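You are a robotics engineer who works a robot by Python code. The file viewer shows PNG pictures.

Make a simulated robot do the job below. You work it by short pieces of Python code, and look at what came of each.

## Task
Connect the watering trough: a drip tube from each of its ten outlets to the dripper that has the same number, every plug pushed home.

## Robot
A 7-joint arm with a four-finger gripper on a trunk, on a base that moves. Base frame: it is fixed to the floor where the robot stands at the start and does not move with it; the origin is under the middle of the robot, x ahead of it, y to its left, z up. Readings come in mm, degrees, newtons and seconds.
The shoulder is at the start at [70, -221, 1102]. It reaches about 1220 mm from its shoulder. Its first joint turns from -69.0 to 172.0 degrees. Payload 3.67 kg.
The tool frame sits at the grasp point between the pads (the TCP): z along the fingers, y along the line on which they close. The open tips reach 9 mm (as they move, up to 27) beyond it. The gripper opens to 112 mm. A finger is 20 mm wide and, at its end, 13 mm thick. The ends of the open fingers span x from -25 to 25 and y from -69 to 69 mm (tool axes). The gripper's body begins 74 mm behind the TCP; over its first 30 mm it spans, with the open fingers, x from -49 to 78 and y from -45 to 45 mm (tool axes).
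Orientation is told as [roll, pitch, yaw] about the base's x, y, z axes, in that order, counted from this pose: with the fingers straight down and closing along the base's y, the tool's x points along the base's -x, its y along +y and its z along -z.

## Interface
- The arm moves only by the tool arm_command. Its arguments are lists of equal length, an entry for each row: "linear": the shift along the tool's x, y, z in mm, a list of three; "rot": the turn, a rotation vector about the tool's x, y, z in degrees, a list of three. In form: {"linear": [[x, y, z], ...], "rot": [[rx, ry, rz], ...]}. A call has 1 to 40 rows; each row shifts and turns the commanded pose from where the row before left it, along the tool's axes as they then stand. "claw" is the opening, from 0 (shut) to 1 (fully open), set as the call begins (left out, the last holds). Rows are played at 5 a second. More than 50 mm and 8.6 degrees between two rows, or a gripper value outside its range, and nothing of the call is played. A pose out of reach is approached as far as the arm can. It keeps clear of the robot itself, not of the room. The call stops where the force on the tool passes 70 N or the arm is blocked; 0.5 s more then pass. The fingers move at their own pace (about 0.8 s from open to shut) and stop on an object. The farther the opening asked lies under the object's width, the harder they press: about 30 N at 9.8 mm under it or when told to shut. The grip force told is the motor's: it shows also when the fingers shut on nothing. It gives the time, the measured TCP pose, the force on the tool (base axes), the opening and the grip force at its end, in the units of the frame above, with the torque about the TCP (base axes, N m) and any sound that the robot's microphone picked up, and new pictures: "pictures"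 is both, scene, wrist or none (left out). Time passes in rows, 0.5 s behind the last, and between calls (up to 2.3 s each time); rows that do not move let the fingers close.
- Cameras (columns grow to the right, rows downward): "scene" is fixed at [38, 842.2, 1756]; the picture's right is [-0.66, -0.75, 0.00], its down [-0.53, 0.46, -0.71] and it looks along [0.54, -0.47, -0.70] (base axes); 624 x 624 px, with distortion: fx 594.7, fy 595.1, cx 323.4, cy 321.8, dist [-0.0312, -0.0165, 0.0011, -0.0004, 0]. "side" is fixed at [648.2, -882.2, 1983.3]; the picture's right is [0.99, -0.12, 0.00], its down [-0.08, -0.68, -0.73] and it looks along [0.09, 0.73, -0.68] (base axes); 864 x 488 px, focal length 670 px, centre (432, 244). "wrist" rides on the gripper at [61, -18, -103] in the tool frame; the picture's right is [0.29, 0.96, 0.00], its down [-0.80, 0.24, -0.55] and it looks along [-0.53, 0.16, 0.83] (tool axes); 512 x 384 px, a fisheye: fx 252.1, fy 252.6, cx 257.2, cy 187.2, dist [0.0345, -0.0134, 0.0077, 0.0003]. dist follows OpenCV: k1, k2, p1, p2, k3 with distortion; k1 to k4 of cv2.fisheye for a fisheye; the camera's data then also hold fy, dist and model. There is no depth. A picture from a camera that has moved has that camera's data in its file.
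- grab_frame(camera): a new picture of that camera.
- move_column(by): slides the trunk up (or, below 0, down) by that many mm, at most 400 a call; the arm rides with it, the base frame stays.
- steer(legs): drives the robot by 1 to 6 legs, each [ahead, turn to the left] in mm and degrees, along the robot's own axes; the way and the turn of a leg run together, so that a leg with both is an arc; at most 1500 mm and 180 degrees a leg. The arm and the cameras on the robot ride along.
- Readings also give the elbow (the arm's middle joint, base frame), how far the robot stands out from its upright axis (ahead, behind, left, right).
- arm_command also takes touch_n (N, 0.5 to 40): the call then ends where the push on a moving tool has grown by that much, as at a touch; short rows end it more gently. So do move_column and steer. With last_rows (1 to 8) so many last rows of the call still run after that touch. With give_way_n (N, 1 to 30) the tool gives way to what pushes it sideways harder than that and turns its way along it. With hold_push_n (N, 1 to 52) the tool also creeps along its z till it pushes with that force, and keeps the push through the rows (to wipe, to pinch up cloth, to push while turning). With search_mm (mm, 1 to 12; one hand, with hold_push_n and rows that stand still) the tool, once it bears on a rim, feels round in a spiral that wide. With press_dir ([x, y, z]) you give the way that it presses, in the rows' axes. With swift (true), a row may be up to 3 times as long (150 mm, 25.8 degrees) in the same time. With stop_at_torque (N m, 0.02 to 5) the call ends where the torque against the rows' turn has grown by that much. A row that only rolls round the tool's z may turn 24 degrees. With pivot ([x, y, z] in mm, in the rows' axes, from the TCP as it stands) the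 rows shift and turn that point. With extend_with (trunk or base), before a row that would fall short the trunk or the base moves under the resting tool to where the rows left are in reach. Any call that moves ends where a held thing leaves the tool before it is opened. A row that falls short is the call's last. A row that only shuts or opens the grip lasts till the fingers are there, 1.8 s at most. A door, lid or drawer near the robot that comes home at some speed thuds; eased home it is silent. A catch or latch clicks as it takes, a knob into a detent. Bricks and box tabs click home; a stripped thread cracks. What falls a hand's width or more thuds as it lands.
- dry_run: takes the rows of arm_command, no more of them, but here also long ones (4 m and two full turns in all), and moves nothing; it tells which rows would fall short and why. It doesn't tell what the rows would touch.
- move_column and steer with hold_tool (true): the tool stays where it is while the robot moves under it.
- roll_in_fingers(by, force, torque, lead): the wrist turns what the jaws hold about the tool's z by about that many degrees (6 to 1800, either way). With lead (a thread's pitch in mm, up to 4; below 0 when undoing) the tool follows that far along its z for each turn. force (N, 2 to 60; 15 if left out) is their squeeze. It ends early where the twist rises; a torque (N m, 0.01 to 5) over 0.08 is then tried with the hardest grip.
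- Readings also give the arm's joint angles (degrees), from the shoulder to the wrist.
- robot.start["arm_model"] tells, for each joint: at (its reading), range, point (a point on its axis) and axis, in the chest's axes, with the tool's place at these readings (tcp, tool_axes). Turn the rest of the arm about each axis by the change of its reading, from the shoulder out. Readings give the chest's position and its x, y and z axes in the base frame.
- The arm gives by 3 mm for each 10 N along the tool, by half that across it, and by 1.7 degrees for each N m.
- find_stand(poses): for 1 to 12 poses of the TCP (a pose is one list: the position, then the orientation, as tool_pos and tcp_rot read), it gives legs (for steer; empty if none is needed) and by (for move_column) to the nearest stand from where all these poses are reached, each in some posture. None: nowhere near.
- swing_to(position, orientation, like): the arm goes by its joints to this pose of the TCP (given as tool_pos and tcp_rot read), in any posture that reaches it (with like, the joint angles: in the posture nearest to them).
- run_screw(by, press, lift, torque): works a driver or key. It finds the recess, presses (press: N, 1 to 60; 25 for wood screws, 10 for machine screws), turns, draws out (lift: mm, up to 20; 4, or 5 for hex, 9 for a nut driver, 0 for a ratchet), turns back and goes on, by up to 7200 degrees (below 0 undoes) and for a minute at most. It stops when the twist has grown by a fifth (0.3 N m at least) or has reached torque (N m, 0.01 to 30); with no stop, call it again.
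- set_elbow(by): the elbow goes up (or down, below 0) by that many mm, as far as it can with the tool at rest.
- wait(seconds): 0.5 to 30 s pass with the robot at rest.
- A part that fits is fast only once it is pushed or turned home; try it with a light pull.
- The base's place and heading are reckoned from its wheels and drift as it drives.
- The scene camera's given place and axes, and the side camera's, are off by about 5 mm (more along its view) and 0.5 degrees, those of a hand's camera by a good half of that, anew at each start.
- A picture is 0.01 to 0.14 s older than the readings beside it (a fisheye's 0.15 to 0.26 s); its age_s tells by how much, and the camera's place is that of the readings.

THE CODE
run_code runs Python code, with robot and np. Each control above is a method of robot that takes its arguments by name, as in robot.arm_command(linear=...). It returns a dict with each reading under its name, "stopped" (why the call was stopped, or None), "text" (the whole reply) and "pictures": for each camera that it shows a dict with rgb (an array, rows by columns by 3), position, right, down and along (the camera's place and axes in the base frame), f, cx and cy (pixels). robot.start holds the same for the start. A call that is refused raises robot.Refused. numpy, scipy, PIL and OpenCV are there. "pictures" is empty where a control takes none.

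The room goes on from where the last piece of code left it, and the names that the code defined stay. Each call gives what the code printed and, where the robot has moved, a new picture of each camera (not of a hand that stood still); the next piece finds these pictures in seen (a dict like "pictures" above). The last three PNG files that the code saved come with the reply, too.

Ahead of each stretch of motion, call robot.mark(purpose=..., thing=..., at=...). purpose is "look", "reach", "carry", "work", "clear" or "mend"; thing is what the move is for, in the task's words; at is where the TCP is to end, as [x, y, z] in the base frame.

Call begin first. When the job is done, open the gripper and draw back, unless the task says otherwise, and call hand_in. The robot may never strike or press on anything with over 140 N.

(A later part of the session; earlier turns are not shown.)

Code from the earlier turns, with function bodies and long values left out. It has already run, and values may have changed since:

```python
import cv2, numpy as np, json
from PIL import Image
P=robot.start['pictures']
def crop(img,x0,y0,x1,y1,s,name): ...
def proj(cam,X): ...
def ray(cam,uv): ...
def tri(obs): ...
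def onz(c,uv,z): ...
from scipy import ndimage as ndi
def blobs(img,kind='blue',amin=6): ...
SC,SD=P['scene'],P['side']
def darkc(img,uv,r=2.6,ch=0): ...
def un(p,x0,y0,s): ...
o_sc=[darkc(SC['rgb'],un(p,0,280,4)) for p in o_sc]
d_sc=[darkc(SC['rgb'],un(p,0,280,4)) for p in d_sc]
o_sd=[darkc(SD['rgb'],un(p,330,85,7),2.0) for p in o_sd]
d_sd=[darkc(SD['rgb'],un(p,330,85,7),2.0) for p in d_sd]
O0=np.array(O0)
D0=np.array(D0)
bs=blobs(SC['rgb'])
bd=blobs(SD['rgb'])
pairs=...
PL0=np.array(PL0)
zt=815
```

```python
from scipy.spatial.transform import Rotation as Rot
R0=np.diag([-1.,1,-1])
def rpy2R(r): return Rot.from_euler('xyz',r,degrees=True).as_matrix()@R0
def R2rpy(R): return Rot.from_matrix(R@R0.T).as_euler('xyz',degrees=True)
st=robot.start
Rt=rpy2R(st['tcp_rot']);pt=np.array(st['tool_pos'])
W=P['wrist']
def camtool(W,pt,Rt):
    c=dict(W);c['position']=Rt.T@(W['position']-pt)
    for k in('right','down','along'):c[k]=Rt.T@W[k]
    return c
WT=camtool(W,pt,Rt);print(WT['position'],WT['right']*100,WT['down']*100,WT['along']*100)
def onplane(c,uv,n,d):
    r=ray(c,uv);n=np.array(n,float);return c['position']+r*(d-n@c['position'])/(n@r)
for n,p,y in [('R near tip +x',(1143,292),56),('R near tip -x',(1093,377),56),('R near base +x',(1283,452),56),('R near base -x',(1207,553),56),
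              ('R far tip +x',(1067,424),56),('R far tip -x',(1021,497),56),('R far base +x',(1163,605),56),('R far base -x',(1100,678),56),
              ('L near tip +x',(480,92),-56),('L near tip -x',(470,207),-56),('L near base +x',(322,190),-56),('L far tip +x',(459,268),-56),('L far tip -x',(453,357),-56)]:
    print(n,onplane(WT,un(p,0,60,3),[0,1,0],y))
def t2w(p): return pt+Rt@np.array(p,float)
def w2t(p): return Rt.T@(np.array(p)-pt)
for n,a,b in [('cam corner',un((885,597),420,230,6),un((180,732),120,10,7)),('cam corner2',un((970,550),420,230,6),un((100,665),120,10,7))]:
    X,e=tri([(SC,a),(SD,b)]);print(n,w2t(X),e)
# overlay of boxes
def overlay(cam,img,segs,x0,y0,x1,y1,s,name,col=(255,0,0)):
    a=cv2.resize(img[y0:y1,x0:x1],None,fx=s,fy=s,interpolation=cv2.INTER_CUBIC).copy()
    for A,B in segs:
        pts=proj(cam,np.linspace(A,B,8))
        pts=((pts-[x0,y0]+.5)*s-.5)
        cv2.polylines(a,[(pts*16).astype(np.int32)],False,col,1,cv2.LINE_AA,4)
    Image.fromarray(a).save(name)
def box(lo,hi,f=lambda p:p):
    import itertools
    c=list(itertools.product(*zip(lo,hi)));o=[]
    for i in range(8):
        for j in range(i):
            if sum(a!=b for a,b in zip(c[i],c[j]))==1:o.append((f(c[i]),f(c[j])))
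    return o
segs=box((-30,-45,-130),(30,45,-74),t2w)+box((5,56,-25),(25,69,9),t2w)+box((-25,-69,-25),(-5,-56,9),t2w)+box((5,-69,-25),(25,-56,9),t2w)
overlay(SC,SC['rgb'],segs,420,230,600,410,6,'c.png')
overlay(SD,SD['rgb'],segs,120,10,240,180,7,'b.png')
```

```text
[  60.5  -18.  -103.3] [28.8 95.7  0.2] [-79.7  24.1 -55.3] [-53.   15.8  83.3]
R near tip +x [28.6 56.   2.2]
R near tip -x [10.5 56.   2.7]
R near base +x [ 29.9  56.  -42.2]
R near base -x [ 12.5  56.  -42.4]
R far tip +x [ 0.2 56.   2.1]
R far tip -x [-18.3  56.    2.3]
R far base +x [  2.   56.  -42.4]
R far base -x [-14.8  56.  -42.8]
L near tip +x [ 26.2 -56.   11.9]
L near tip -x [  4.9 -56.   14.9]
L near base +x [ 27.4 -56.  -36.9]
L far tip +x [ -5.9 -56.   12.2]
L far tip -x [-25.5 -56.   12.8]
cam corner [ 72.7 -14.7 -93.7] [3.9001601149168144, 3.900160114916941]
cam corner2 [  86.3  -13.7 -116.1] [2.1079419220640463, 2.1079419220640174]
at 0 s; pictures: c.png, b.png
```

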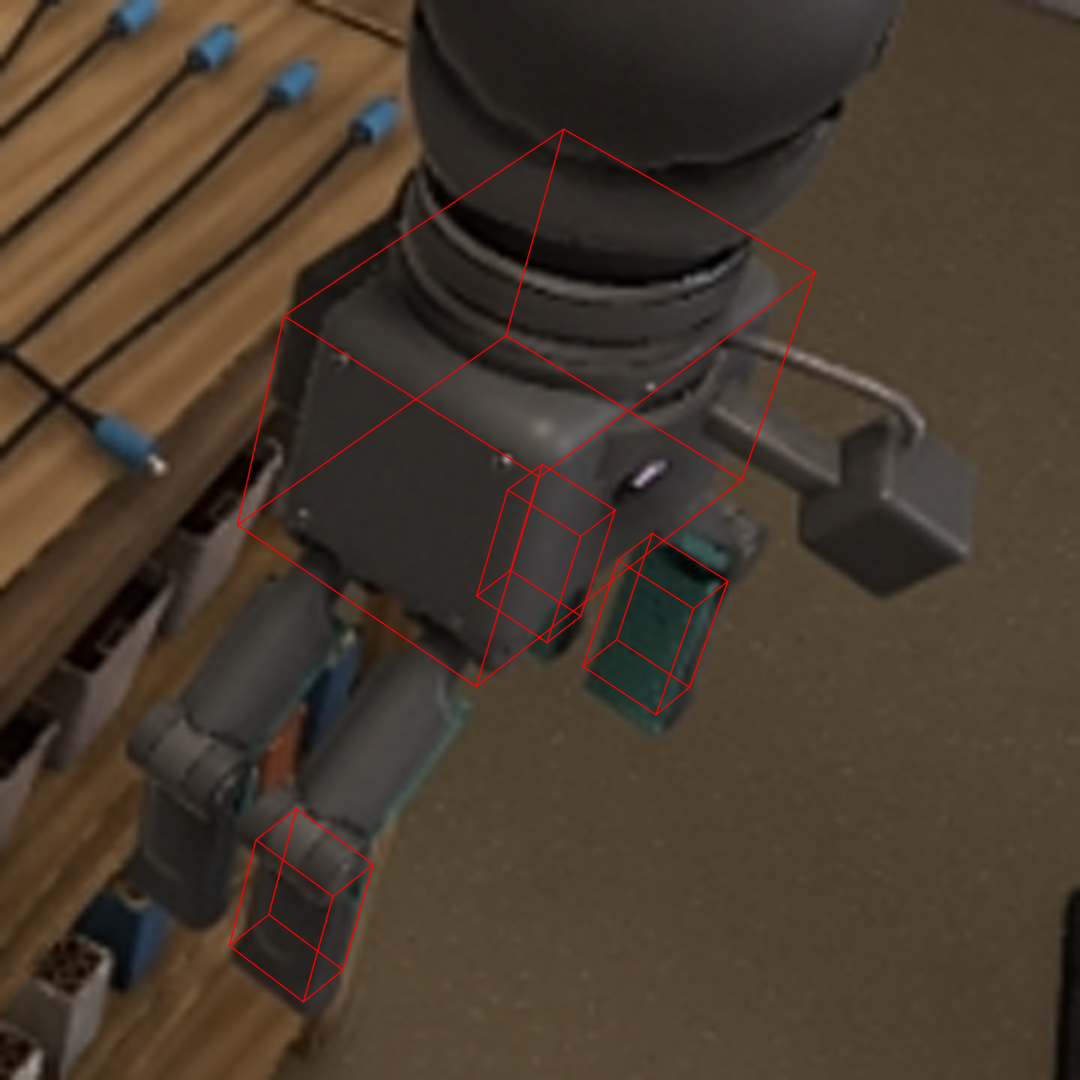

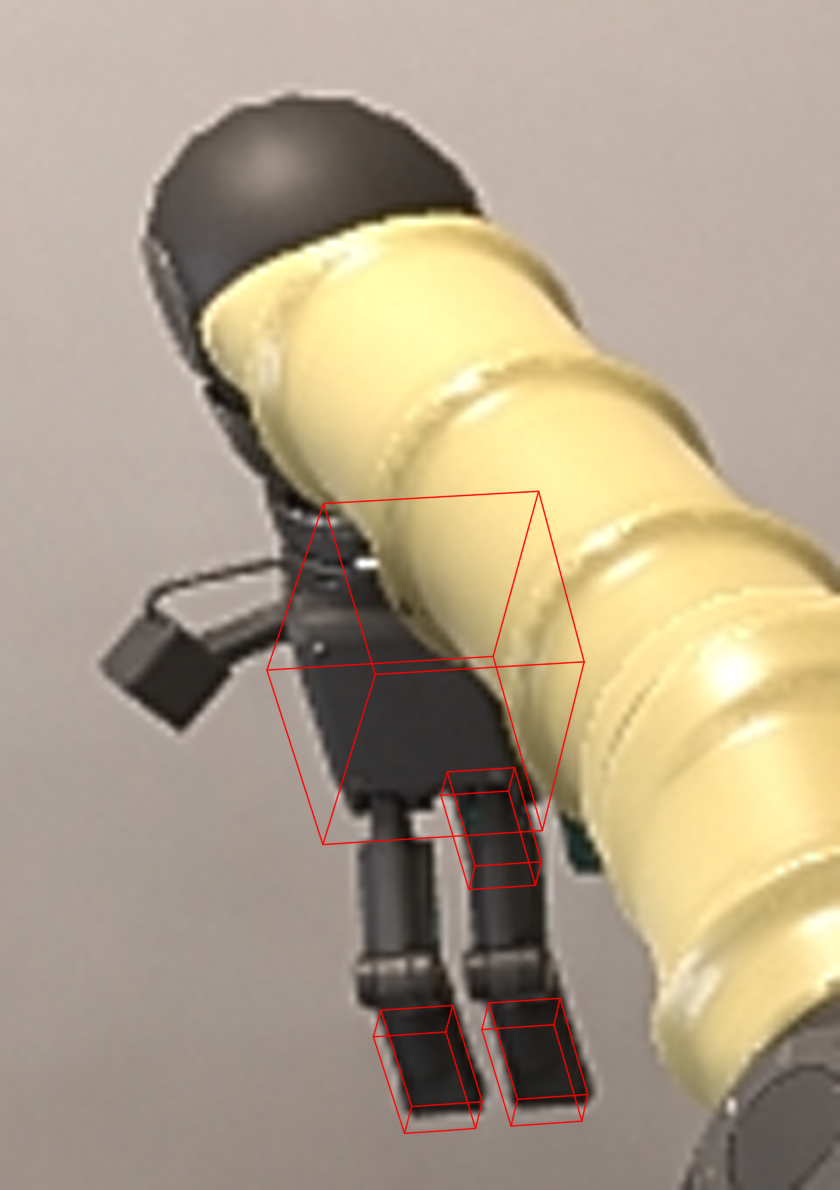

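```python
AM=st['arm_model'];q0=np.array(AM['at']);JP=np.array(AM['point']);JA=np.array(AM['axis']);JA/=np.linalg.norm(JA,axis=1)[:,None];JR=np.array(AM['range'])
Rtool0=np.array(AM['tool_axes']).T;ptool0=np.array(AM['tcp'])
def rod(a,t):
    K=np.array([[0,-a[2],a[1]],[a[2],0,-a[0]],[-a[1],a[0],0]]);return np.eye(3)+np.sin(t)*K+(1-np.cos(t))*K@K
def fk(q):
    R=np.eye(3);t=np.zeros(3);ax=[];pp=[]
    for i in range(7):
        ax.append(R@JA[i]);pp.append(R@JP[i]+t)
        Ri=rod(JA[i],np.radians(q[i]-q0[i]));t=R@(JP[i]-Ri@JP[i])+t;R=R@Ri
    return R@ptool0+t,R@Rtool0,np.array(ax),np.array(pp)
def ik(p,R,q,n=60,null=0.0):
    q=np.array(q,float);mid=JR.mean(1);hw=(JR[:,1]-JR[:,0])/2
    for it in range(n):
        pc,Rc,ax,pp=fk(q)
        e=np.r_[(p-pc)/300,Rot.from_matrix(R@Rc.T).as_rotvec()]
        J=np.r_[np.cross(ax,pc-pp).T/300,ax.T]
        Ji=J.T@np.linalg.inv(J@J.T+1e-4*np.eye(6))
        dq=Ji@e
        if null and it<n-6: dq+=(np.eye(7)-Ji@J)@(-null*((q-mid)/hw)**5/hw*100)
        m=np.abs(dq).max()
        if m>0.3:dq*=0.3/m
        q=np.clip(q+np.degrees(dq),JR[:,0],JR[:,1])
        if not null and np.abs(e).max()<1e-4:break
    return q,np.abs(e).max()
print(np.linalg.norm(JP[3]-JP[1]),np.linalg.norm(JP[5]-JP[3]))
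eR=(O0[-1]-O0[0]);eR[2]=0;eR/=np.linalg.norm(eR);eF=np.array([eR[1],-eR[0],0]);UP=np.array([0,0,1.])
print(eR*100,eF*100)
def Rxz(x,z):
    z=np.array(z,float);z/=np.linalg.norm(z);x=np.array(x,float);x=x-z*(x@z);x/=np.linalg.norm(x);return np.c_[x,np.cross(z,x),z]
def Rpick(tipdir): return Rxz(-np.array(tipdir,float),-UP)
def Rins(th,lean=0): # hand comes from direction th (0: from right, 90: from front)
    b=np.cos(np.radians(th))*eR+np.sin(np.radians(th))*eF
    return Rxz(UP,-b*np.cos(np.radians(lean))-UP*np.sin(np.radians(lean)))
cg=np.array([-20,0,22.])
def seqfor(k,plug,dp):
    s=[]
    R=Rpick([-0.16,0.99,0]);s.append((plug-R@cg,R))
    R=Rins(90);s.append((D0[dp]+[0,0,12]-R@cg,R))
    d=0.8*eR+0.6*eF;R=Rpick(d);X=D0[dp]+270*d;X[2]=823;s.append((X-R@cg,R))
    R=Rins(25,3);s.append((O0[k]+[0,0,12]-R@cg,R))
    return s
def interp(p0,Ra,p1,Rb,n):
    rv=Rot.from_matrix(Rb@Ra.T).as_rotvec()
    return [(p0+(p1-p0)*s,Rot.from_rotvec(rv*s).as_matrix()@Ra) for s in np.linspace(0,1,n+1)[1:]]
def evalstand(bx,by,h,cz,verbose=False):
    Rc=Rot.from_euler('z',h,degrees=True).as_matrix();pc=np.array([bx,by,cz])
    q=q0.copy();p,R=pc+Rc@ptool0,Rc@Rtool0;worst=999;errs=0
    for k,pl,dp in [(0,0,1),(2,8,0),(7,0,9),(9,8,8)]:
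        for (p1,R1) in seqfor(k,PL0[pl],dp):
            for (a,b) in interp(p,R,p1,R1,5):
                q,e=ik(Rc.T@(a-pc),Rc.T@b,q,n=14,null=0.3)
                m=np.minimum(q-JR[:,0],JR[:,1]-q).min();worst=min(worst,m);errs=max(errs,e)
            p,R=p1,R1
            if verbose: print(q,m,round(e,4),'elbow',pc+Rc@fk(q)[3][3])
    return worst,errs
import time;t0=time.time()
for h in (30,50,70,90):
    for ah in (0,150,300):
        for cz in (1102,1300):
            a=np.radians(h/2);bx,by=ah*np.cos(np.radians(h)),ah*np.sin(np.radians(h))
            print(h,ah,cz,np.round(evalstand(bx,by,h,cz),3).tolist())
print(time.time()-t0)
```

```text
521.3227982737758 481.4175838084853
[ 22.6 -97.4   0. ] [-97.4 -22.6   0. ]
30 0 1102 [0.0, 2.725]
30 0 1300 [0.0, 1.106]
30 150 1102 [0.0, 2.398]
30 150 1300 [0.0, 0.933]
30 300 1102 [0.0, 2.053]
30 300 1300 [0.0, 0.931]
50 0 1102 [0.0, 0.837]
50 0 1300 [0.0, 1.384]
50 150 1102 [0.0, 1.299]
50 150 1300 [0.0, 2.354]
50 300 1102 [0.0, 1.43]
50 300 1300 [0.0, 0.818]
70 0 1102 [0.0, 1.055]
70 0 1300 [0.0, 1.544]
70 150 1102 [0.0, 2.267]
70 150 1300 [0.0, 1.79]
70 300 1102 [0.0, 1.092]
70 300 1300 [0.0, 0.946]
90 0 1102 [0.0, 0.883]
90 0 1300 [0.0, 0.803]
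90 150 1102 [0.0, 0.992]
90 150 1300 [0.0, 0.843]
90 300 1102 [0.0, 1.054]
90 300 1300 [0.0, 1.421]
21.409104824066162
at 0 s; pictures: none, as the robot has not moved
```

```python
evalstand(96,115,50,1102,True)
print()
evalstand(0,300,0,1102,True)
print()
evalstand(0,500,0,1202,True)
```

```text
[  97.8  107.5   78.3  144.    85.1   90.  -172. ] 0.0 0.3567 elbow [ 621.4 -391.7 1078. ]
[ 129.5  -23.    15.1   96.8   74.4   77.3 -172. ] 0.0 0.4897 elbow [ 398.1  460.2 1377.2]
[ 136.    10.9   27.3  118.6  -51.   -34.4 -137. ] 25.449235829081488 0.0 elbow [ 617.7  264.3 1449.4]
[  58.9   35.8  120.    99.6 -164.   -31.1 -122.9] 0.0 0.1392 elbow [772.2 143.2 890. ]
[ 87.3  89.1  89.6  99.3 -90.5 -87.  -39. ] 28.024657912284454 0.0 elbow [ 737.1 -273.6 1099.7]
[ 118.2  -12.4   34.5   89.8 -124.2  -96.   -38.1] 10.555446341445693 0.0 elbow [ 503.6  461.9 1313.3]
[ 116.8   26.6   53.4  113.3  -75.   -60.  -121.3] 30.705394404889077 0.0 elbow [ 749.7  227.4 1298.1]
[  52.9   44.7  125.3  108.6 -164.   -30.3 -125.4] 0.0 0.0874 elbow [782.8  53.3 883.1]
[ 82.1 107.1  91.5 144.  -94.1 -85.1  -5.5] 0.0 0.166 elbow [ 624.4 -389.8 1119.2]
[ 133.7   -4.5    9.5  140.  -132.9  -97.1    2.1] 3.967710505275022 0.0 elbow [ 531.6  362.  1433.9]
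[ 150.4    3.2  -23.6  144.  -120.2   10.2  -97.8] 0.0 0.0848 elbow [ 527.4  216.7 1536.2]
[  56.    76.2  113.4  125.2 -164.   -20.4  -88.9] 0.0 0.3932 elbow [ 780.1 -187.4 1026.3]
[ 84.8  89.1  92.1  99.3 -90.6 -87.  -39. ] 27.982484734750628 0.0 elbow [ 737.1 -273.6 1099.4]
[ 132.6   -1.8   15.4  135.8 -131.4  -99.2   -4.8] 8.154512559860734 0.0 elbow [ 551.9  353.9 1427.8]
[ 148.2   -4.7  -19.9  144.  -113.5   15.5  -96.8] 0.0 0.0221 elbow [ 482.3  277.5 1525.3]
[ 170.    54.2  -46.9  144.  -164.   -56.9  -42.2] 0.0 1.3055 elbow [ 692.8 -198.6 1376.2]

[ 100.3   54.2   74.3  120.5   91.5   80.7 -172. ] 0.0 0.73 elbow [ 399.2 -322.5 1151.9]
[ 141.7  -23.    43.9  100.4   47.8   79.2 -172. ] 0.0 0.7651 elbow [ 380.7  305.  1454. ]
[ 114.9   -2.1   62.7  104.4  -69.3  -58.6 -151.8] 20.24319288376182 0.0 elbow [ 547.   130.  1305.6]
[  77.9   -2.7   92.1   78.2 -142.6   -4.  -139.7] 20.272539583354472 0.0 elbow [576.2 139.7 994.6]
[ 92.3  20.6  79.9  49.5 -82.2 -84.4 -70.9] 30.619064086064796 0.0 elbow [ 569.1  -70.8 1116.2]
[ 103.5  -23.    64.6   87.4 -161.6  -95.1  -59.3] 0.0 0.2208 elbow [ 526.4  312.1 1195.6]
[ 103.2   -2.3   74.1  100.5  -79.4  -71.8 -146.9] 20.65259853166119 0.0 elbow [ 576.6  134.9 1210.4]
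[  79.8    6.7   90.    85.4 -139.3   -1.3 -140.6] 24.722997304298076 0.0 elbow [ 582.4   54.3 1010.2]
[ 93.1  55.   82.9 120.4 -90.7 -85.2 -33.8] 23.5524913978292 0.0 elbow [ 397.6 -326.7 1115.7]
[ 129.2   -9.6   32.1  124.3 -164.   -88.   -19.9] 0.0 0.0311 elbow [ 483.9  184.2 1400.6]
[ 143.9  -19.     0.8  118.6 -146.5   27.6  -84.5] 3.969804635763019 0.0 elbow [ 388.8  248.5 1477.7]
[  94.9   25.6   70.3   94.3 -123.    18.1 -145.6] 26.35654202225777 0.0 elbow [ 553.  -115.1 1131.6]
[ 92.7  20.5  79.   49.5 -81.5 -84.  -70.9] 30.962346288116123 0.0 elbow [ 569.1  -70.4 1118.6]
[ 125.7   -8.6   38.5  121.9 -164.   -89.9  -27. ] 0.0 0.0043 elbow [ 501.2  178.6 1377.2]
[ 145.2  -20.8    5.3  118.6 -148.7   27.1  -78. ] 2.2471029991095612 0.0 elbow [ 376.5  266.  1479.6]
[ 103.2   29.5   57.8   94.5 -120.8   29.2 -143.4] 28.558441330871233 0.0 elbow [ 529.5 -150.9 1190.4]

[ 104.4   69.3   57.6  114.7   86.7   70.8 -172. ] 0.0 1.0919 elbow [ 281.  -196.9 1236.1]
[ 127.1  -23.    32.8  115.    35.    92.9 -172. ] 0.0 0.4346 elbow [ 464.1  499.9 1461.5]
[ 122.9    3.1   37.5  119.8  -74.4  -33.7 -154.3] 17.663334185277023 0.0 elbow [ 522.6  272.3 1460.4]
[  71.    18.3   89.8   94.4 -142.4    2.  -146.1] 21.553426752044317 0.0 elbow [ 547.7  150.3 1037.9]
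[ 84.4  29.5  83.7  42.5 -86.6 -80.3 -86.3] 34.67762731094301 0.0 elbow [ 537.6   53.7 1152.6]
[ 108.2  -21.    47.5  109.1 -161.8 -101.5  -37.3] 2.004462195237963 0.0 elbow [ 529.5  490.  1327.5]
[ 113.     8.4   49.9  117.8  -83.4  -48.2 -147.6] 24.397033893501742 0.0 elbow [ 556.3  230.5 1383.1]
[  76.5   26.4   83.4   97.2 -138.1    9.4 -146.4] 25.613366031318577 0.0 elbow [ 537.3   79.5 1085.5]
[ 75.8  71.9  91.7 114.4 -99.  -81.1 -56. ] 29.553368015541096 0.0 elbow [ 260.1 -204.6 1154.9]
[ 121.3  -23.    -3.   129.1 -164.   -97.5   16.5] 0.0 0.1728 elbow [ 498.2  480.  1420.4]
[ 130.    -5.2  -14.5  117.1 -133.8   20.2 -116. ] 17.753385544845685 0.0 elbow [ 489.9  317.  1508.4]
[ 102.9   34.6   45.3   95.8 -119.4   41.1 -150.6] 21.434635240016632 0.0 elbow [ 507.4    4.9 1275.8]
[ 102.3   14.5   12.5   42.5  -17.6  -61.1 -102. ] 37.47152973462629 0.0 elbow [ 571.2  156.2 1275.4]
[ 122.5  -21.5    5.4  128.6    8.1   97.3 -172. ] 0.0 0.0041 elbow [ 496.1  472.5 1431. ]
[ 130.6  -10.1  -12.4  119.2 -127.3   20.2 -117.7] 12.862475572860122 0.0 elbow [ 482.6  362.3 1509.2]
[ 108.2   35.2   34.2   91.8 -120.2   52.  -146.9] 25.143213924144987 0.0 elbow [ 493.9   -4.8 1310. ]
at 0 s; pictures: none, as the robot has not moved
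```

```python
nw=np.array([0.976,0.218,0]);dw=nw@np.array([1018.6,259.9,0])+10
X=onplane(SD,(798,186),nw,dw);print('shelf at wall',X, 'front',onz(SD,(618,232),X[2]))
print('bin',onz(SD,(255,335),0),onz(W,(375,68),0))
def keyposes(thd=85):
    K=[]
    for pl in (0,8):
        R=Rpick([-0.16,0.99,0]);K.append(('A',PL0[pl]-R@cg,R))
    R=Rpick([-1,0,0]);K.append(('A',PL0[19]-R@cg,R))
    for dp in (0,9):
        R=Rins(thd);K.append(('D',D0[dp]+[0,0,12]-R@cg,R))
        d=0.8*eR+0.6*eF;R=Rpick(d);X=D0[dp]+270*d;X[2]=823;K.append(('B',X-R@cg,R))
        R=Rins(25,3);K.append(('O',O0[dp]+[0,0,12]-R@cg,R))
    return K
seeds={'f':{'A':[90,30,70,80,-80,-85,-60],'D':[110,0,50,100,-140,-80,-40],'B':[105,5,60,100,-80,-70,-140],'O':[85,20,70,95,-130,10,-140]},
       'u':{'A':[90,30,70,80,100,85,110],'D':[110,0,50,100,30,80,140],'B':[105,5,60,100,100,70,40],'O':[85,20,70,95,50,-10,40]}}
def evalst(bx,by,h,cz,br,verbose=False,thd=85):
    Rc=Rot.from_euler('z',h,degrees=True).as_matrix();pc=np.array([bx,by,cz]);ms=[]
    for t,p,R in keyposes(thd):
        q,e=ik(Rc.T@(p-pc),Rc.T@R,seeds[br][t],n=40,null=0.3)
        m=np.minimum(q-JR[:,0],JR[:,1]-q).min() if e<2e-3 else -1
        ms.append(m)
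        if verbose:print(t,q,round(m),'elbow',pc+Rc@fk(q)[3][3])
    return np.array(ms)
for (bx,by,h) in [(0,0,40),(50,150,70),(0,300,90),(0,500,90),(0,300,45),(0,450,45),(0,400,13),(0,550,13),(-50,650,13),(-100,550,13),(0,550,-10)]:
    for cz in (1100,1250):
        print(bx,by,h,cz,evalst(bx,by,h,cz,'f').round(),evalst(bx,by,h,cz,'u').round())
```

```text
shelf at wall [1155.6 -307.7 1490. ] front [ 916.7 -361.6 1490. ]
bin [175.5 809.1   0. ] [163.6 927.9   0. ]
0 0 40 1100 [14. 41. 10.  5. 32.  9. 18. 20. 22.] [-1. 38. 10. 14. 35. 36. 13. 20. 38.]
0 0 40 1250 [17. 50. 14.  1. 32. 11. 16. 25. 20.] [-1. 38. 14. 11. 34. 30. 11. 24. 27.]
50 150 70 1100 [-1. 30. -1. 22. 18. -1. -1. -1. 18.] [-1. 30. -1. 16. 18. 33. -1. -1. -1.]
50 150 70 1250 [ 1. 34.  7. 20. 22. -1.  5.  2. -1.] [ 1. 34.  7. 11. 22. 40. -1.  2. 21.]
0 300 90 1100 [-1.  6. -1.  8.  1. 15. -1. -1.  3.] [-1.  5. -1.  8.  1. 20. -1. -1. -1.]
0 300 90 1250 [ 4. 16. 29. 17.  6. -1.  4. -1.  7.] [ 3. 13. 29. -1.  6. 13. -1. 10. -1.]
0 500 90 1100 [-1.  6. -1. -1. -1.  0.  1. -1.  8.] [-1.  2. -1. -1. -1. -1. -1. -1. -1.]
0 500 90 1250 [37. 14. 33.  1. -1. -1. 11. -1. 11.] [-1.  9. 29. -1. -1.  1. -1. -1. -1.]
0 300 45 1100 [ 7. 28. 14. 18. 18.  5. -1. -1. 21.] [ 7. 28. 14. 10. 18. 36. -1.  6. 27.]
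0 300 45 1250 [11. 46. 18. 14. 22.  4.  8.  3. 12.] [11. 46. 18.  4. 22. 23.  8. 11. 34.]
0 450 45 1100 [11. 27.  7. 12.  5.  6. -1. -1. 22.] [11. 26.  7.  3.  5. 24. -1.  9. 30.]
0 450 45 1250 [18. 45. 17. 13.  9.  0.  5. -1. 22.] [18. 45. 17. -1.  9.  9.  5. 14. 36.]
0 400 13 1100 [18. 40. 25.  8. 26. 19. -1. -1. 32.] [18. 37. 25. 12. 26. 46.  7. 17. 40.]
0 400 13 1250 [22. 48. 29.  3. 30. 17. -1. -1. 24.] [22. 45. 29. 19. 30. 45. 16. 21. 47.]
0 550 13 1100 [25. 39. 14.  9. 14. 25. -1. -1. 30.] [25. 35. 26.  9. 14. 34.  4. 21. 43.]
0 550 13 1250 [29. 47. 15.  3. 18. 20. -1. -1. 27.] [29. 44. 39. 17. 18. 41. 13. 25. 49.]
-50 650 13 1100 [26. 21.  1.  0. 12. 28. -1. -1. 32.] [26. 21. 27. 12. 14. 37. 11. 28. 55.]
-50 650 13 1250 [42. -1.  1. -1. 19. 20. -1. -1. 32.] [42. -1. 45. 21. 19. 43. 20. 36. 58.]
-100 550 13 1100 [30. -1. 12.  3. 13. 28. -1. -1. 37.] [29. -1. 28. 22. 26. 49. 16. 34. 59.]
-100 550 13 1250 [42. -1. 12. -1. 17. 21. -1. -1. 32.] [42. -1. 46. 25. 29. 55. 24. 38. 62.]
0 550 -10 1100 [35. 19. 15. -1. 16. 28. -1. -1. 37.] [35. 19. 38. 22. 26. 35. 14. 31. 56.]
0 550 -10 1250 [39. -1. 16. -1. 20. 21. -1. -1. 30.] [39. -1. 48. 25. 30. 33. 23. 35. 55.]
at 0 s; pictures: none, as the robot has not moved
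```

```python
for n,c,uv in [('left wall foot',SD,(300,270)),('left wall foot',SD,(200,292)),('left wall foot',W,(403,115)),('left wall foot',W,(412,40)),('mat',SC,(600,380)),('mat',SC,(596,440)),('mat',W,(80,20)),('mat',W,(40,45)),('bin pedal',SD,(258,335)),('bin left',SD,(222,315)),('bin right',SD,(286,305)),('bin pedal',W,(352,62)),('door foot',SC,(620,243))]:
    print(n,onz(c,uv,0))
cA=np.array([20,0,22.]);cB=np.array([-20,0,22.])
def RpickA(tipdir): return Rxz(np.array(tipdir,float),-UP)
def RinsA(th,lean=0):
    b=np.cos(np.radians(th))*eR+np.sin(np.radians(th))*eF
    return Rxz(-UP,-b*np.cos(np.radians(lean))-UP*np.sin(np.radians(lean)))
def keyposes(thd=85):
    K=[]
    for pl in (0,8):
        R=RpickA([-0.16,0.99,0]);K.append(('A',PL0[pl]-R@cA,R))
    R=RpickA([-1,0,0]);K.append(('A',PL0[19]-R@cA,R))
    for dp in (0,9):
        R=RinsA(thd);K.append(('D',D0[dp]+[0,0,12]-R@cA,R));K.append(('D',D0[dp]+[0,0,60]+130*eF-R@cA,R))
        d=0.87*eR+0.5*eF;R=Rpick(d);X=D0[dp]+270*d;X[2]=823;K.append(('B',X-R@cB,R))
        R=Rins(25,3);K.append(('O',O0[dp]+[0,0,12]-R@cB,R))
    return K
seeds['u']['A']=[90,30,70,80,100,85,-70];seeds['u']['D']=[110,0,50,100,30,80,-40]
for (bx,by,h) in [(0,0,40),(-100,0,40),(-100,100,30),(-100,300,20),(-100,400,13),(-50,400,0),(-100,400,0),(-100,450,0),(-50,450,-10),(-150,400,10)]:
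    for cz in (1102,1250):
        print(bx,by,h,cz,evalst(bx,by,h,cz,'u').round())
evalst(-80,430,0,1200,'u',True)
```

```text
left wall foot [ 336.4 1139.     0. ]
left wall foot [ -60.7 1060.8    0. ]
left wall foot [ 331.2 1215.5   -0. ]
left wall foot [ -72.8 1068.5    0. ]
mat [ 443.4 -927.4    0. ]
mat [ 305.4 -667.5    0. ]
mat [ 294.5 -657.5    0. ]
mat [ 452.6 -959.5    0. ]
bin pedal [186.8 807.7   0. ]
bin left [ 40.6 925.7   0. ]
bin right [286.1 948.8  -0. ]
bin pedal [186.2 796.2   0. ]
door foot [  844.2 -1799.5     0. ]
0 0 40 1102 [14. 37. 10. 13. 10. 37. 36. 21. 13. 23. 38.]
0 0 40 1250 [17. 46. 14. 10. 10. 36. 30. 16.  9. 27. 27.]
-100 0 40 1102 [26. 34. 23. 15. 15. 39. 34. 28. 19. 35. 56.]
-100 0 40 1250 [29. 40. 27. 11. 14. 37. 28. 24. 15. 39. 62.]
-100 100 30 1102 [26. 34. 25. 15. 14. 37. 33. 28. 14. 34. 55.]
-100 100 30 1250 [30. 36. 29. 13. 14. 35. 29. 23. 11. 38. 62.]
-100 300 20 1102 [28. 33. 30. 23. 13. 45. 43. 20.  2. 32. 53.]
-100 300 20 1250 [31. 30. 35. 23.  9. 42. 41. 26. 10. 36. 60.]
-100 400 13 1102 [32. 23. 28. 24. 12. 39. 45. 19.  1. 35. 57.]
-100 400 13 1250 [36. -1. 29. 24.  8. 43. 42. 27.  9. 39. 63.]
-50 400 0 1102 [31. 25. 30. 15.  8. 32. 30. 19.  2. 35. 56.]
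-50 400 0 1250 [35. -1. 32. 17. 17. 31. 28. 27.  9. 39. 56.]
-100 400 0 1102 [39. -1. 27. 16. 13. 32. 27. 26.  7. 43. 53.]
-100 400 0 1250 [42. -1. 28. 16. 18. 30. 24. 33. 14. 46. 51.]
-100 450 0 1102 [40. -1. 22. 20. 13. 37. 32. 24.  6. 43. 57.]
-100 450 0 1250 [44. -1. 23. 21. 19. 35. 30. 32. 13. 47. 54.]
-50 450 -10 1102 [38. -1. 24. 11.  9. 27. 22. 23.  5. 41. 47.]
-50 450 -10 1250 [42. -1. 24. 14. 16. 26. 20. 31. 12. 45. 45.]
-150 400 10 1102 [38. -1. 25. 24. 17. 42. 37. 27.  8. 44. 63.]
-150 400 10 1250 [45. -1. 26. 24. 16. 40. 35. 34. 15. 48. 61.]
A [102.7  56.6  58.8 105.8  91.4  68.5 -52.2] 38 elbow [ 298.3 -208.7 1250.5]
A [ 84.7  13.8  77.5  19.2 102.2  80.7 -94.2] -1 elbow [ 500.5  119.5 1144.7]
A [ 101.1   63.6   60.8   99.3   91.9   70.3 -145.9] 26 elbow [ 247.9 -243.3 1232.6]
D [ 73.4  -3.8  77.1  96.  -18.8  85.3 -80.5] 19 elbow [ 482.3  279.  1044.5]
D [ 73.8  -4.2  77.4 112.4 -18.6 101.  -85.9] 14 elbow [ 483.   282.  1048.1]
B [ 98.1  10.8  65.6 100.   94.4  66.2  13.4] 34 elbow [ 503.9  144.  1257.9]
O [ 80.3   7.   79.2  76.1  49.  -13.   33.3] 30 elbow [ 501.8  180.5 1106.1]
D [103.9  26.4  41.  117.3 -22.3  76.2 -45. ] 27 elbow [ 458.8   -1.4 1287.9]
D [105.5  34.8  42.3 135.8 -23.9  85.2 -54.2] 8 elbow [ 422.1  -68.1 1291.9]
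B [105.9  44.9  52.6 102.4  96.3  62.4 -20.9] 42 elbow [ 370.  -137.9 1285.1]
O [ 94.7  32.8  56.2  78.4  41.7 -43.7  48.7] 56 elbow [ 443.5  -47.8 1217. ]
at 0 s; pictures: none, as the robot has not moved
```

```python
for (bx,by,h) in [(-94,-34,40),(-50,-20,45),(-60,0,40),(-100,0,50),(-100,50,40),(-100,100,40),(-130,100,40),(-120,150,35),(-150,150,40)]:
    for cz in (1102,1200):
        print(bx,by,h,cz,evalst(bx,by,h,cz,'u').round())
evalst(-100,60,40,1150,'u',True)
K=keyposes()
r=robot.find_stand(poses=[list(map(float,np.r_[p,R2rpy(R)])) for t,p,R in K]);print(r['text'])
```

```text
-94 -34 40 1102 [27. 34. 23. 10. 12. 35. 28. 29. 21. 37. 58.]
-94 -34 40 1200 [29. 39. 25.  6. 11. 34. 24. 26. 18. 39. 60.]
-50 -20 45 1102 [18. 36. 15. 18. 15. 42. 40. 25. 16. 28. 42.]
-50 -20 45 1200 [20. 42. 17. 16. 15. 42. 36. 22. 16. 30. 36.]
-60 0 40 1102 [21. 36. 18. 15. 13. 38. 35. 25. 16. 30. 50.]
-60 0 40 1200 [23. 41. 20. 13. 13. 37. 33. 22. 15. 32. 49.]
-100 0 50 1102 [22. 35. 20. 25. 21. 43. 44. 27. 14. 30. 50.]
-100 0 50 1200 [24. 41. 22. 24. 21. 48. 41. 24. 18. 32. 54.]
-100 50 40 1102 [23. 35. 22. 20. 17. 43. 41. 27. 14. 32. 52.]
-100 50 40 1200 [25. 40. 24. 19. 17. 43. 39. 24. 16. 34. 56.]
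-100 100 40 1102 [22. 35. 22. 24. 18. 44. 45. 24.  9. 29. 50.]
-100 100 40 1200 [24. 41. 24. 23. 16. 48. 41. 22. 13. 31. 53.]
-130 100 40 1102 [26. 34. 26. 25. 21. 44. 47. 27. 11. 33. 54.]
-130 100 40 1200 [28. 39. 28. 24. 18. 48. 45. 25. 15. 35. 58.]
-120 150 35 1102 [25. 34. 26. 24. 18. 44. 46. 25.  8. 32. 53.]
-120 150 35 1200 [27. 39. 28. 23. 15. 47. 44. 24. 12. 34. 57.]
-150 150 40 1102 [27. 33. 27. 28. 21. 44. 53. 25.  9. 34. 55.]
-150 150 40 1200 [29. 34. 31. 27. 19. 50. 51. 26. 13. 36. 59.]
A [108.8  78.6  59.8 120.3  87.3  78.1 -18.1] 24 elbow [ 521.2 -365.1 1176. ]
A [ 95.4  51.4  66.8  51.1 104.8  77.5 -61.7] 37 elbow [ 612.2 -134.3 1168.7]
A [ 103.    92.2   67.7  121.4   84.7   82.3 -110.3] 23 elbow [ 443.7 -453.  1139.7]
D [ 91.7  -2.2  60.8  63.2  13.   83.9 -64.9] 21 elbow [ 460.   308.3 1148. ]
D [101.3  -5.3  57.3  79.4  23.7  96.9 -59.8] 18 elbow [ 435.4  322.3 1231.7]
B [100.5  21.6  63.7  81.9 103.7  69.7  22.4] 45 elbow [ 574.9  126.7 1225. ]
O [ 74.7  18.8 100.6  57.7  47.1  -0.2  27.7] 42 elbow [ 555.1  146.7 1023.3]
D [119.1  21.2  23.4 113.9  13.3  90.1 -31.4] 25 elbow [ 548.5   87.2 1359.2]
D [129.5   7.4  19.4 129.7  27.6  97.3 -18.2] 14 elbow [ 453.3  164.  1452.8]
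B [116.5  64.   47.  112.1  93.9  68.5   9.9] 32 elbow [ 570.  -261.8 1240.5]
O [ 84.8  61.   78.8  90.6  55.3 -14.7  30.6] 53 elbow [ 593.  -218.4 1117.6]
solution.py:74: UserWarning: Gimbal lock detected. Setting third angle to zero since it is not possible to uniquely determine all angles.
legs: [[0.0, 71.6], [237.2, 0.0], [0.0, -56.6]]
by: 100.0
at 0 s; pictures: scene, wrist, side
```

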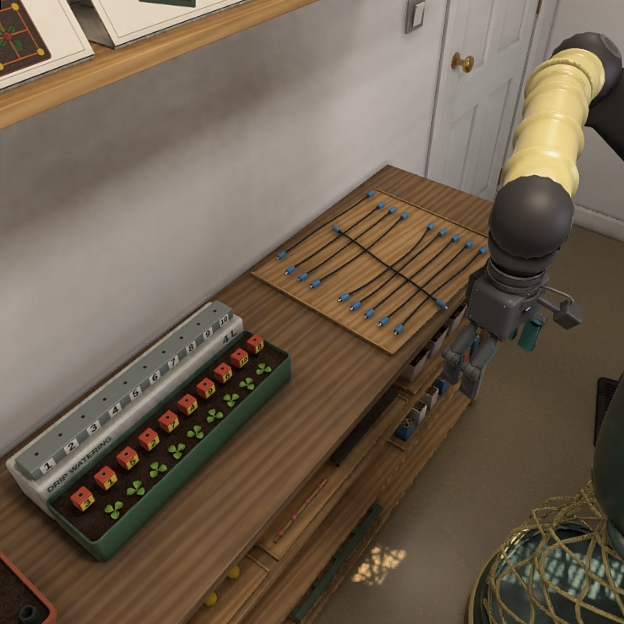

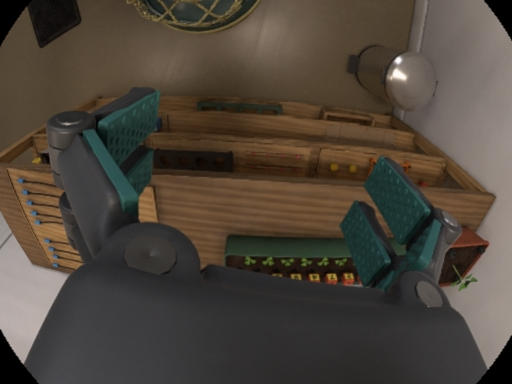

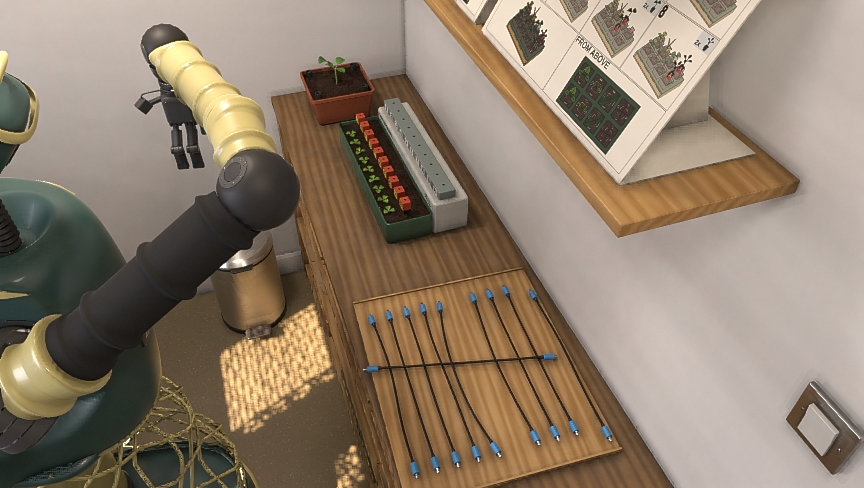

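```python
import warnings;warnings.filterwarnings('ignore')
def grab(cam,n=3):
    ims=[]
    for i in range(n):
        r=robot.grab_frame(camera=cam);c=r['pictures'][cam];ims.append(c['rgb'].astype(float))
    c=dict(c);c['rgb']=np.clip(np.mean(ims,0)+.5,0,255).astype(np.uint8);return c
r=robot.grab_frame(camera='scene');print(r['text'],r.keys())
SC0=grab('scene',6);SD0=grab('side',6);W0=grab('wrist',4)
robot.mark(purpose='reach',thing='drip tubes and trough',at=[-150,450,1250])
r=robot.steer(legs=[[-130,0],[40,48]]);print(r['text'])
r=robot.move_column(by=70);print(r['text'])
```

```text
taken dict_keys(['stopped', 'text', 'taken', 'pictures'])
t: 3.7
tool_pos: [-138.0, 454.3, 1177.7]
tcp_rot: [0.1, 0.0, 47.6]
ft_force: [0.0, -0.1, 0.9]
ft_torque: [-0.03, -0.01, 0.03]
grip_width: 111.9
gripper_force: 0.0
joint angles: [123.1, -8.6, 104.5, 105.5, 123.8, 89.0, -62.0]
elbow: [319.5, 302.9, 1387.1]
trunk travel left (down, up): [-550.0, 290.0]
robot x, y, heading: [-91.2, 16.5, 47.8]
stands out: [589.0, 280.0, 408.0, 300.0]
chest position: [-91.0, 16.5, 1101.4]
chest axes: [[0.6736, 0.7391, -0.0001], [-0.7391, 0.6736, -0.0002], [-0.0001, 0.0002, 1.0]]
t: 5.1
tool_pos: [-136.3, 455.0, 1248.0]
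tcp_rot: [0.0, 0.0, 47.7]
ft_force: [0.4, 0.7, 0.0]
ft_torque: [-0.01, 0.0, -0.04]
grip_width: 111.9
gripper_force: 0.1
joint angles: [123.1, -8.6, 104.5, 105.5, 123.8, 88.9, -62.0]
elbow: [321.0, 303.0, 1457.9]
trunk travel left (down, up): [-620.0, 220.0]
robot x, y, heading: [-91.3, 16.5, 47.7]
stands out: [589.0, 280.0, 407.0, 300.0]
chest position: [-91.2, 16.3, 1173.8]
chest axes: [[0.6741, 0.7387, -0.0004], [-0.7387, 0.6741, 0.0001], [0.0003, 0.0003, 1.0]]
at 5 s; pictures: scene, wrist, side
```

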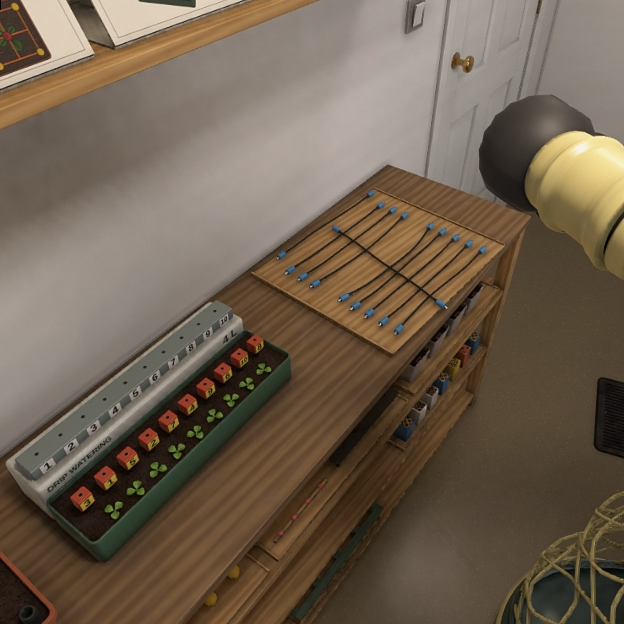

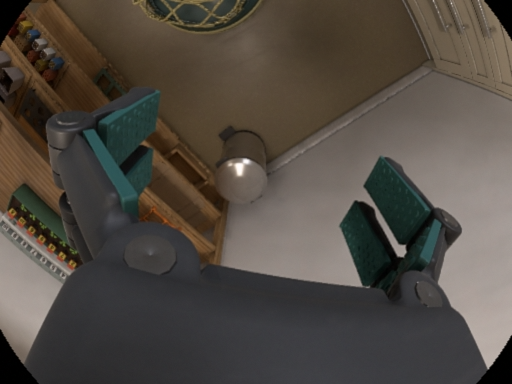

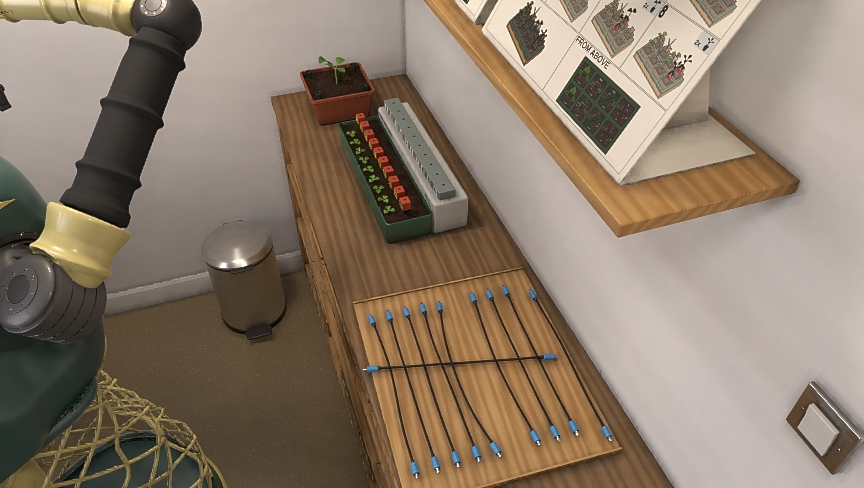

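```python
from scipy.interpolate import CubicSpline,PchipInterpolator
from scipy.spatial.transform import RotationSpline,Slerp
S={'r':r}
def meas(r=None):
    r=r or S['r'];return np.array(r['tool_pos'],float),rpy2R(r['tcp_rot'])
S['p'],S['R']=meas()
def ang(Ra,Rb): return np.degrees(Rot.from_matrix(Ra.T@Rb).magnitude())
def path(wps,v=42,w=7.8,start=None,ease=(1,1),blend=0.45):
    """smooth path through corner-rounded waypoints; returns list of poses (one a row)"""
    p0,Ra=start or (S['p'],S['R'])
    Ps=[np.array(p0,float)]+[np.array(x[0],float) for x in wps];Rs=[Ra]
    for x in wps: Rs.append(Rs[-1] if x[1] is None else x[1])
    vs=[(x[2] if len(x)>2 else v) for x in wps]
    T=[0]
    for i in range(len(wps)): T.append(T[-1]+max(np.linalg.norm(Ps[i+1]-Ps[i])/vs[i],ang(Rs[i],Rs[i+1])/w,0.05))
    T=np.array(T);sl=Slerp(T,Rot.from_matrix(np.array(Rs)));Ps=np.array(Ps)
    e0,e1=ease;tot=T[-1]+0.5*(e0+e1)*1.5
    n=max(1,int(np.ceil(tot)))
    tt=np.linspace(0,1,2001);sp=np.ones_like(tt)
    if e0: sp=np.minimum(sp,np.clip(tt*n/1.5,0.02,1))
    if e1: sp=np.minimum(sp,np.clip((1-tt)*n/1.5,0.02,1))
    s=np.r_[0,np.cumsum((sp[1:]+sp[:-1])/2)];s=s/s[-1]*T[-1]
    ss=np.interp(np.arange(1,n+1)/n,tt,s);out=[]
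    for t in ss:
        t=min(t,T[-1]);p=np.array([np.interp(t,T,Ps[:,k]) for k in range(3)])
        for i in range(1,len(T)-1):
            b=min(blend*(T[i]-T[i-1]),blend*(T[i+1]-T[i]),2.0)
            if abs(t-T[i])<b:
                va=(Ps[i]-Ps[i-1])/(T[i]-T[i-1]);vb=(Ps[i+1]-Ps[i])/(T[i+1]-T[i])
                p=p+(vb-va)*(b-abs(t-T[i]))**2/(4*b)
        out.append((p,sl(t).as_matrix()))
    return out
def rows(poses,start=None):
    p,R=start or (S['p'],S['R']);L=[];Q=[]
    for p1,R1 in poses:
        L.append([float(x) for x in R.T@(p1-p)]);Q.append([float(x) for x in np.degrees(Rot.from_matrix(R.T@R1).as_rotvec())]);p,R=p1,R1
    return L,Q
LOG=[]
def show(r):
    p,R=meas(r)
    print('t',r['t'],'pos',p,'err',p-S['p'],round(ang(R,S['R']),2),'F',r['ft_force'],'T',r['ft_torque'],'w',r['grip_width'],r['gripper_force'],'q',np.round(r['joint angles']).astype(int).tolist(),'elb',np.round(r['elbow']).astype(int).tolist(),'stop:',r['stopped'])
    for l in r['text'].split('\n'):
        if not l.startswith(('t:','tool_pos','tcp_rot','ft_','grip','joint a','elbow','trunk','robot x','stands','chest')): print('   ',l)
def play(poses,width=None,**kw):
    while len(poses)>40:
        r=play(poses[:30],width,**kw);poses=poses[30:]
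        if r['stopped']: return r
    L,Q=rows(poses)
    if width is not None: kw['claw']=float(np.clip(width/112,0,1))
    r=robot.arm_command(linear=L,rot=Q,**kw);S['r']=r
    S['p'],S['R']=poses[-1];show(r);LOG.append((S['p'].copy(),S['R'].copy(),{k:v for k,v in r.items() if k!='pictures'}))
    if r['stopped'] or 'hold_push_n' in kw: S['p'],S['R']=meas(r)
    return r
def go(wps,width=None,v=42,w=7.8,ease=(1,1),**kw): return play(path(wps,v,w,ease=ease),width,**kw)
def dry(wps):
    L,Q=rows([(np.array(x[0],float),x[1]) for x in wps]);r=robot.dry_run(linear=L,rot=Q);print(r['text'])
Ryaw=lambda y:rpy2R([0,0,y])
Ra=Ryaw(2);RD=RinsA(85);RB=Rpick(0.87*eR+0.5*eF);RO=Rins(25,3)
XB=D0[1]+270*(0.87*eR+0.5*eF);XB[2]=823
dry([([620,500,1030],Ryaw(20)),([640,-20,900],Ra),(PL0[19]-Ra@cA,Ra),([700,50,1100],Ra),(D0[1]+[0,0,60]+100*eF-RD@cA,RD),(D0[1]+[0,0,12]-RD@cA,RD),(D0[1]+[0,0,60]+100*eF-RD@cA,RD),(XB-RB@cB+[0,0,80],RB)])
```

```text
every row is in reach
at 5 s; pictures: scene, wrist, side
```

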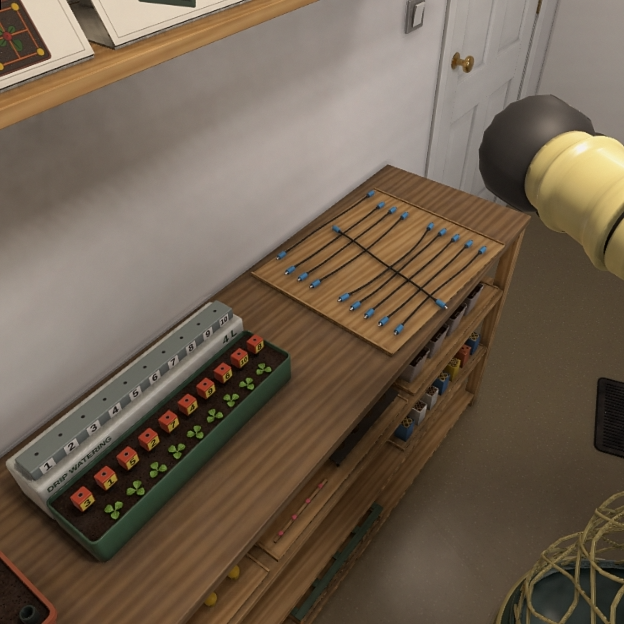

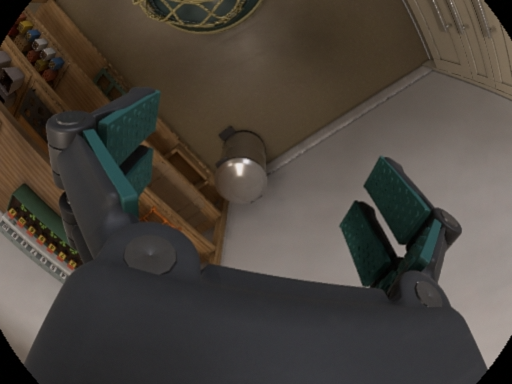

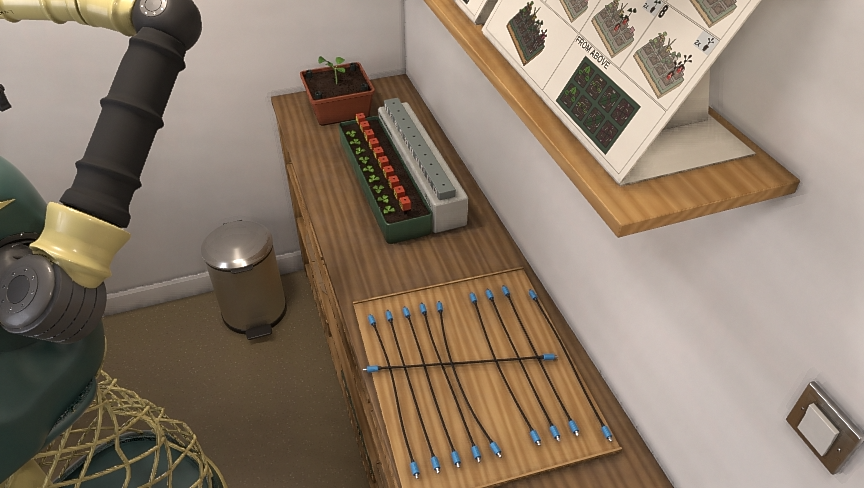

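```python
SC1=grab('scene',6);SD1=grab('side',6)
VIEWS=[]
def snap(cams=('wrist','scene','side'),n=3):
    v={c:grab(c,n) for c in cams};v['cmd']=(S['p'].copy(),S['R'].copy());v['meas']=meas();v['w']=S['r']['grip_width'];VIEWS.append(v);return v
robot.mark(purpose='reach',thing='crossing drip tube',at=[643,-20,850])
r=go([([645,545,1020],Ryaw(14))])
v=snap();crop(v['wrist']['rgb'],0,0,512,384,3,'a.png')
```

```text
t 10.5 pos [ 643.3  543.  1019.9] err [-1.7 -2.  -0.1] 0.3 F [0.3, -0.3, -0.3] T [0.01, -0.03, 0.02] w 111.9 0.1 q [100, 35, 81, 79, 99, 89, -103] elb [614, 61, 1248] stop: None
    joints allow a turn about the tool's z of: [280.0, -70.0]
at 11 s; pictures: scene, wrist, side, a.png
```

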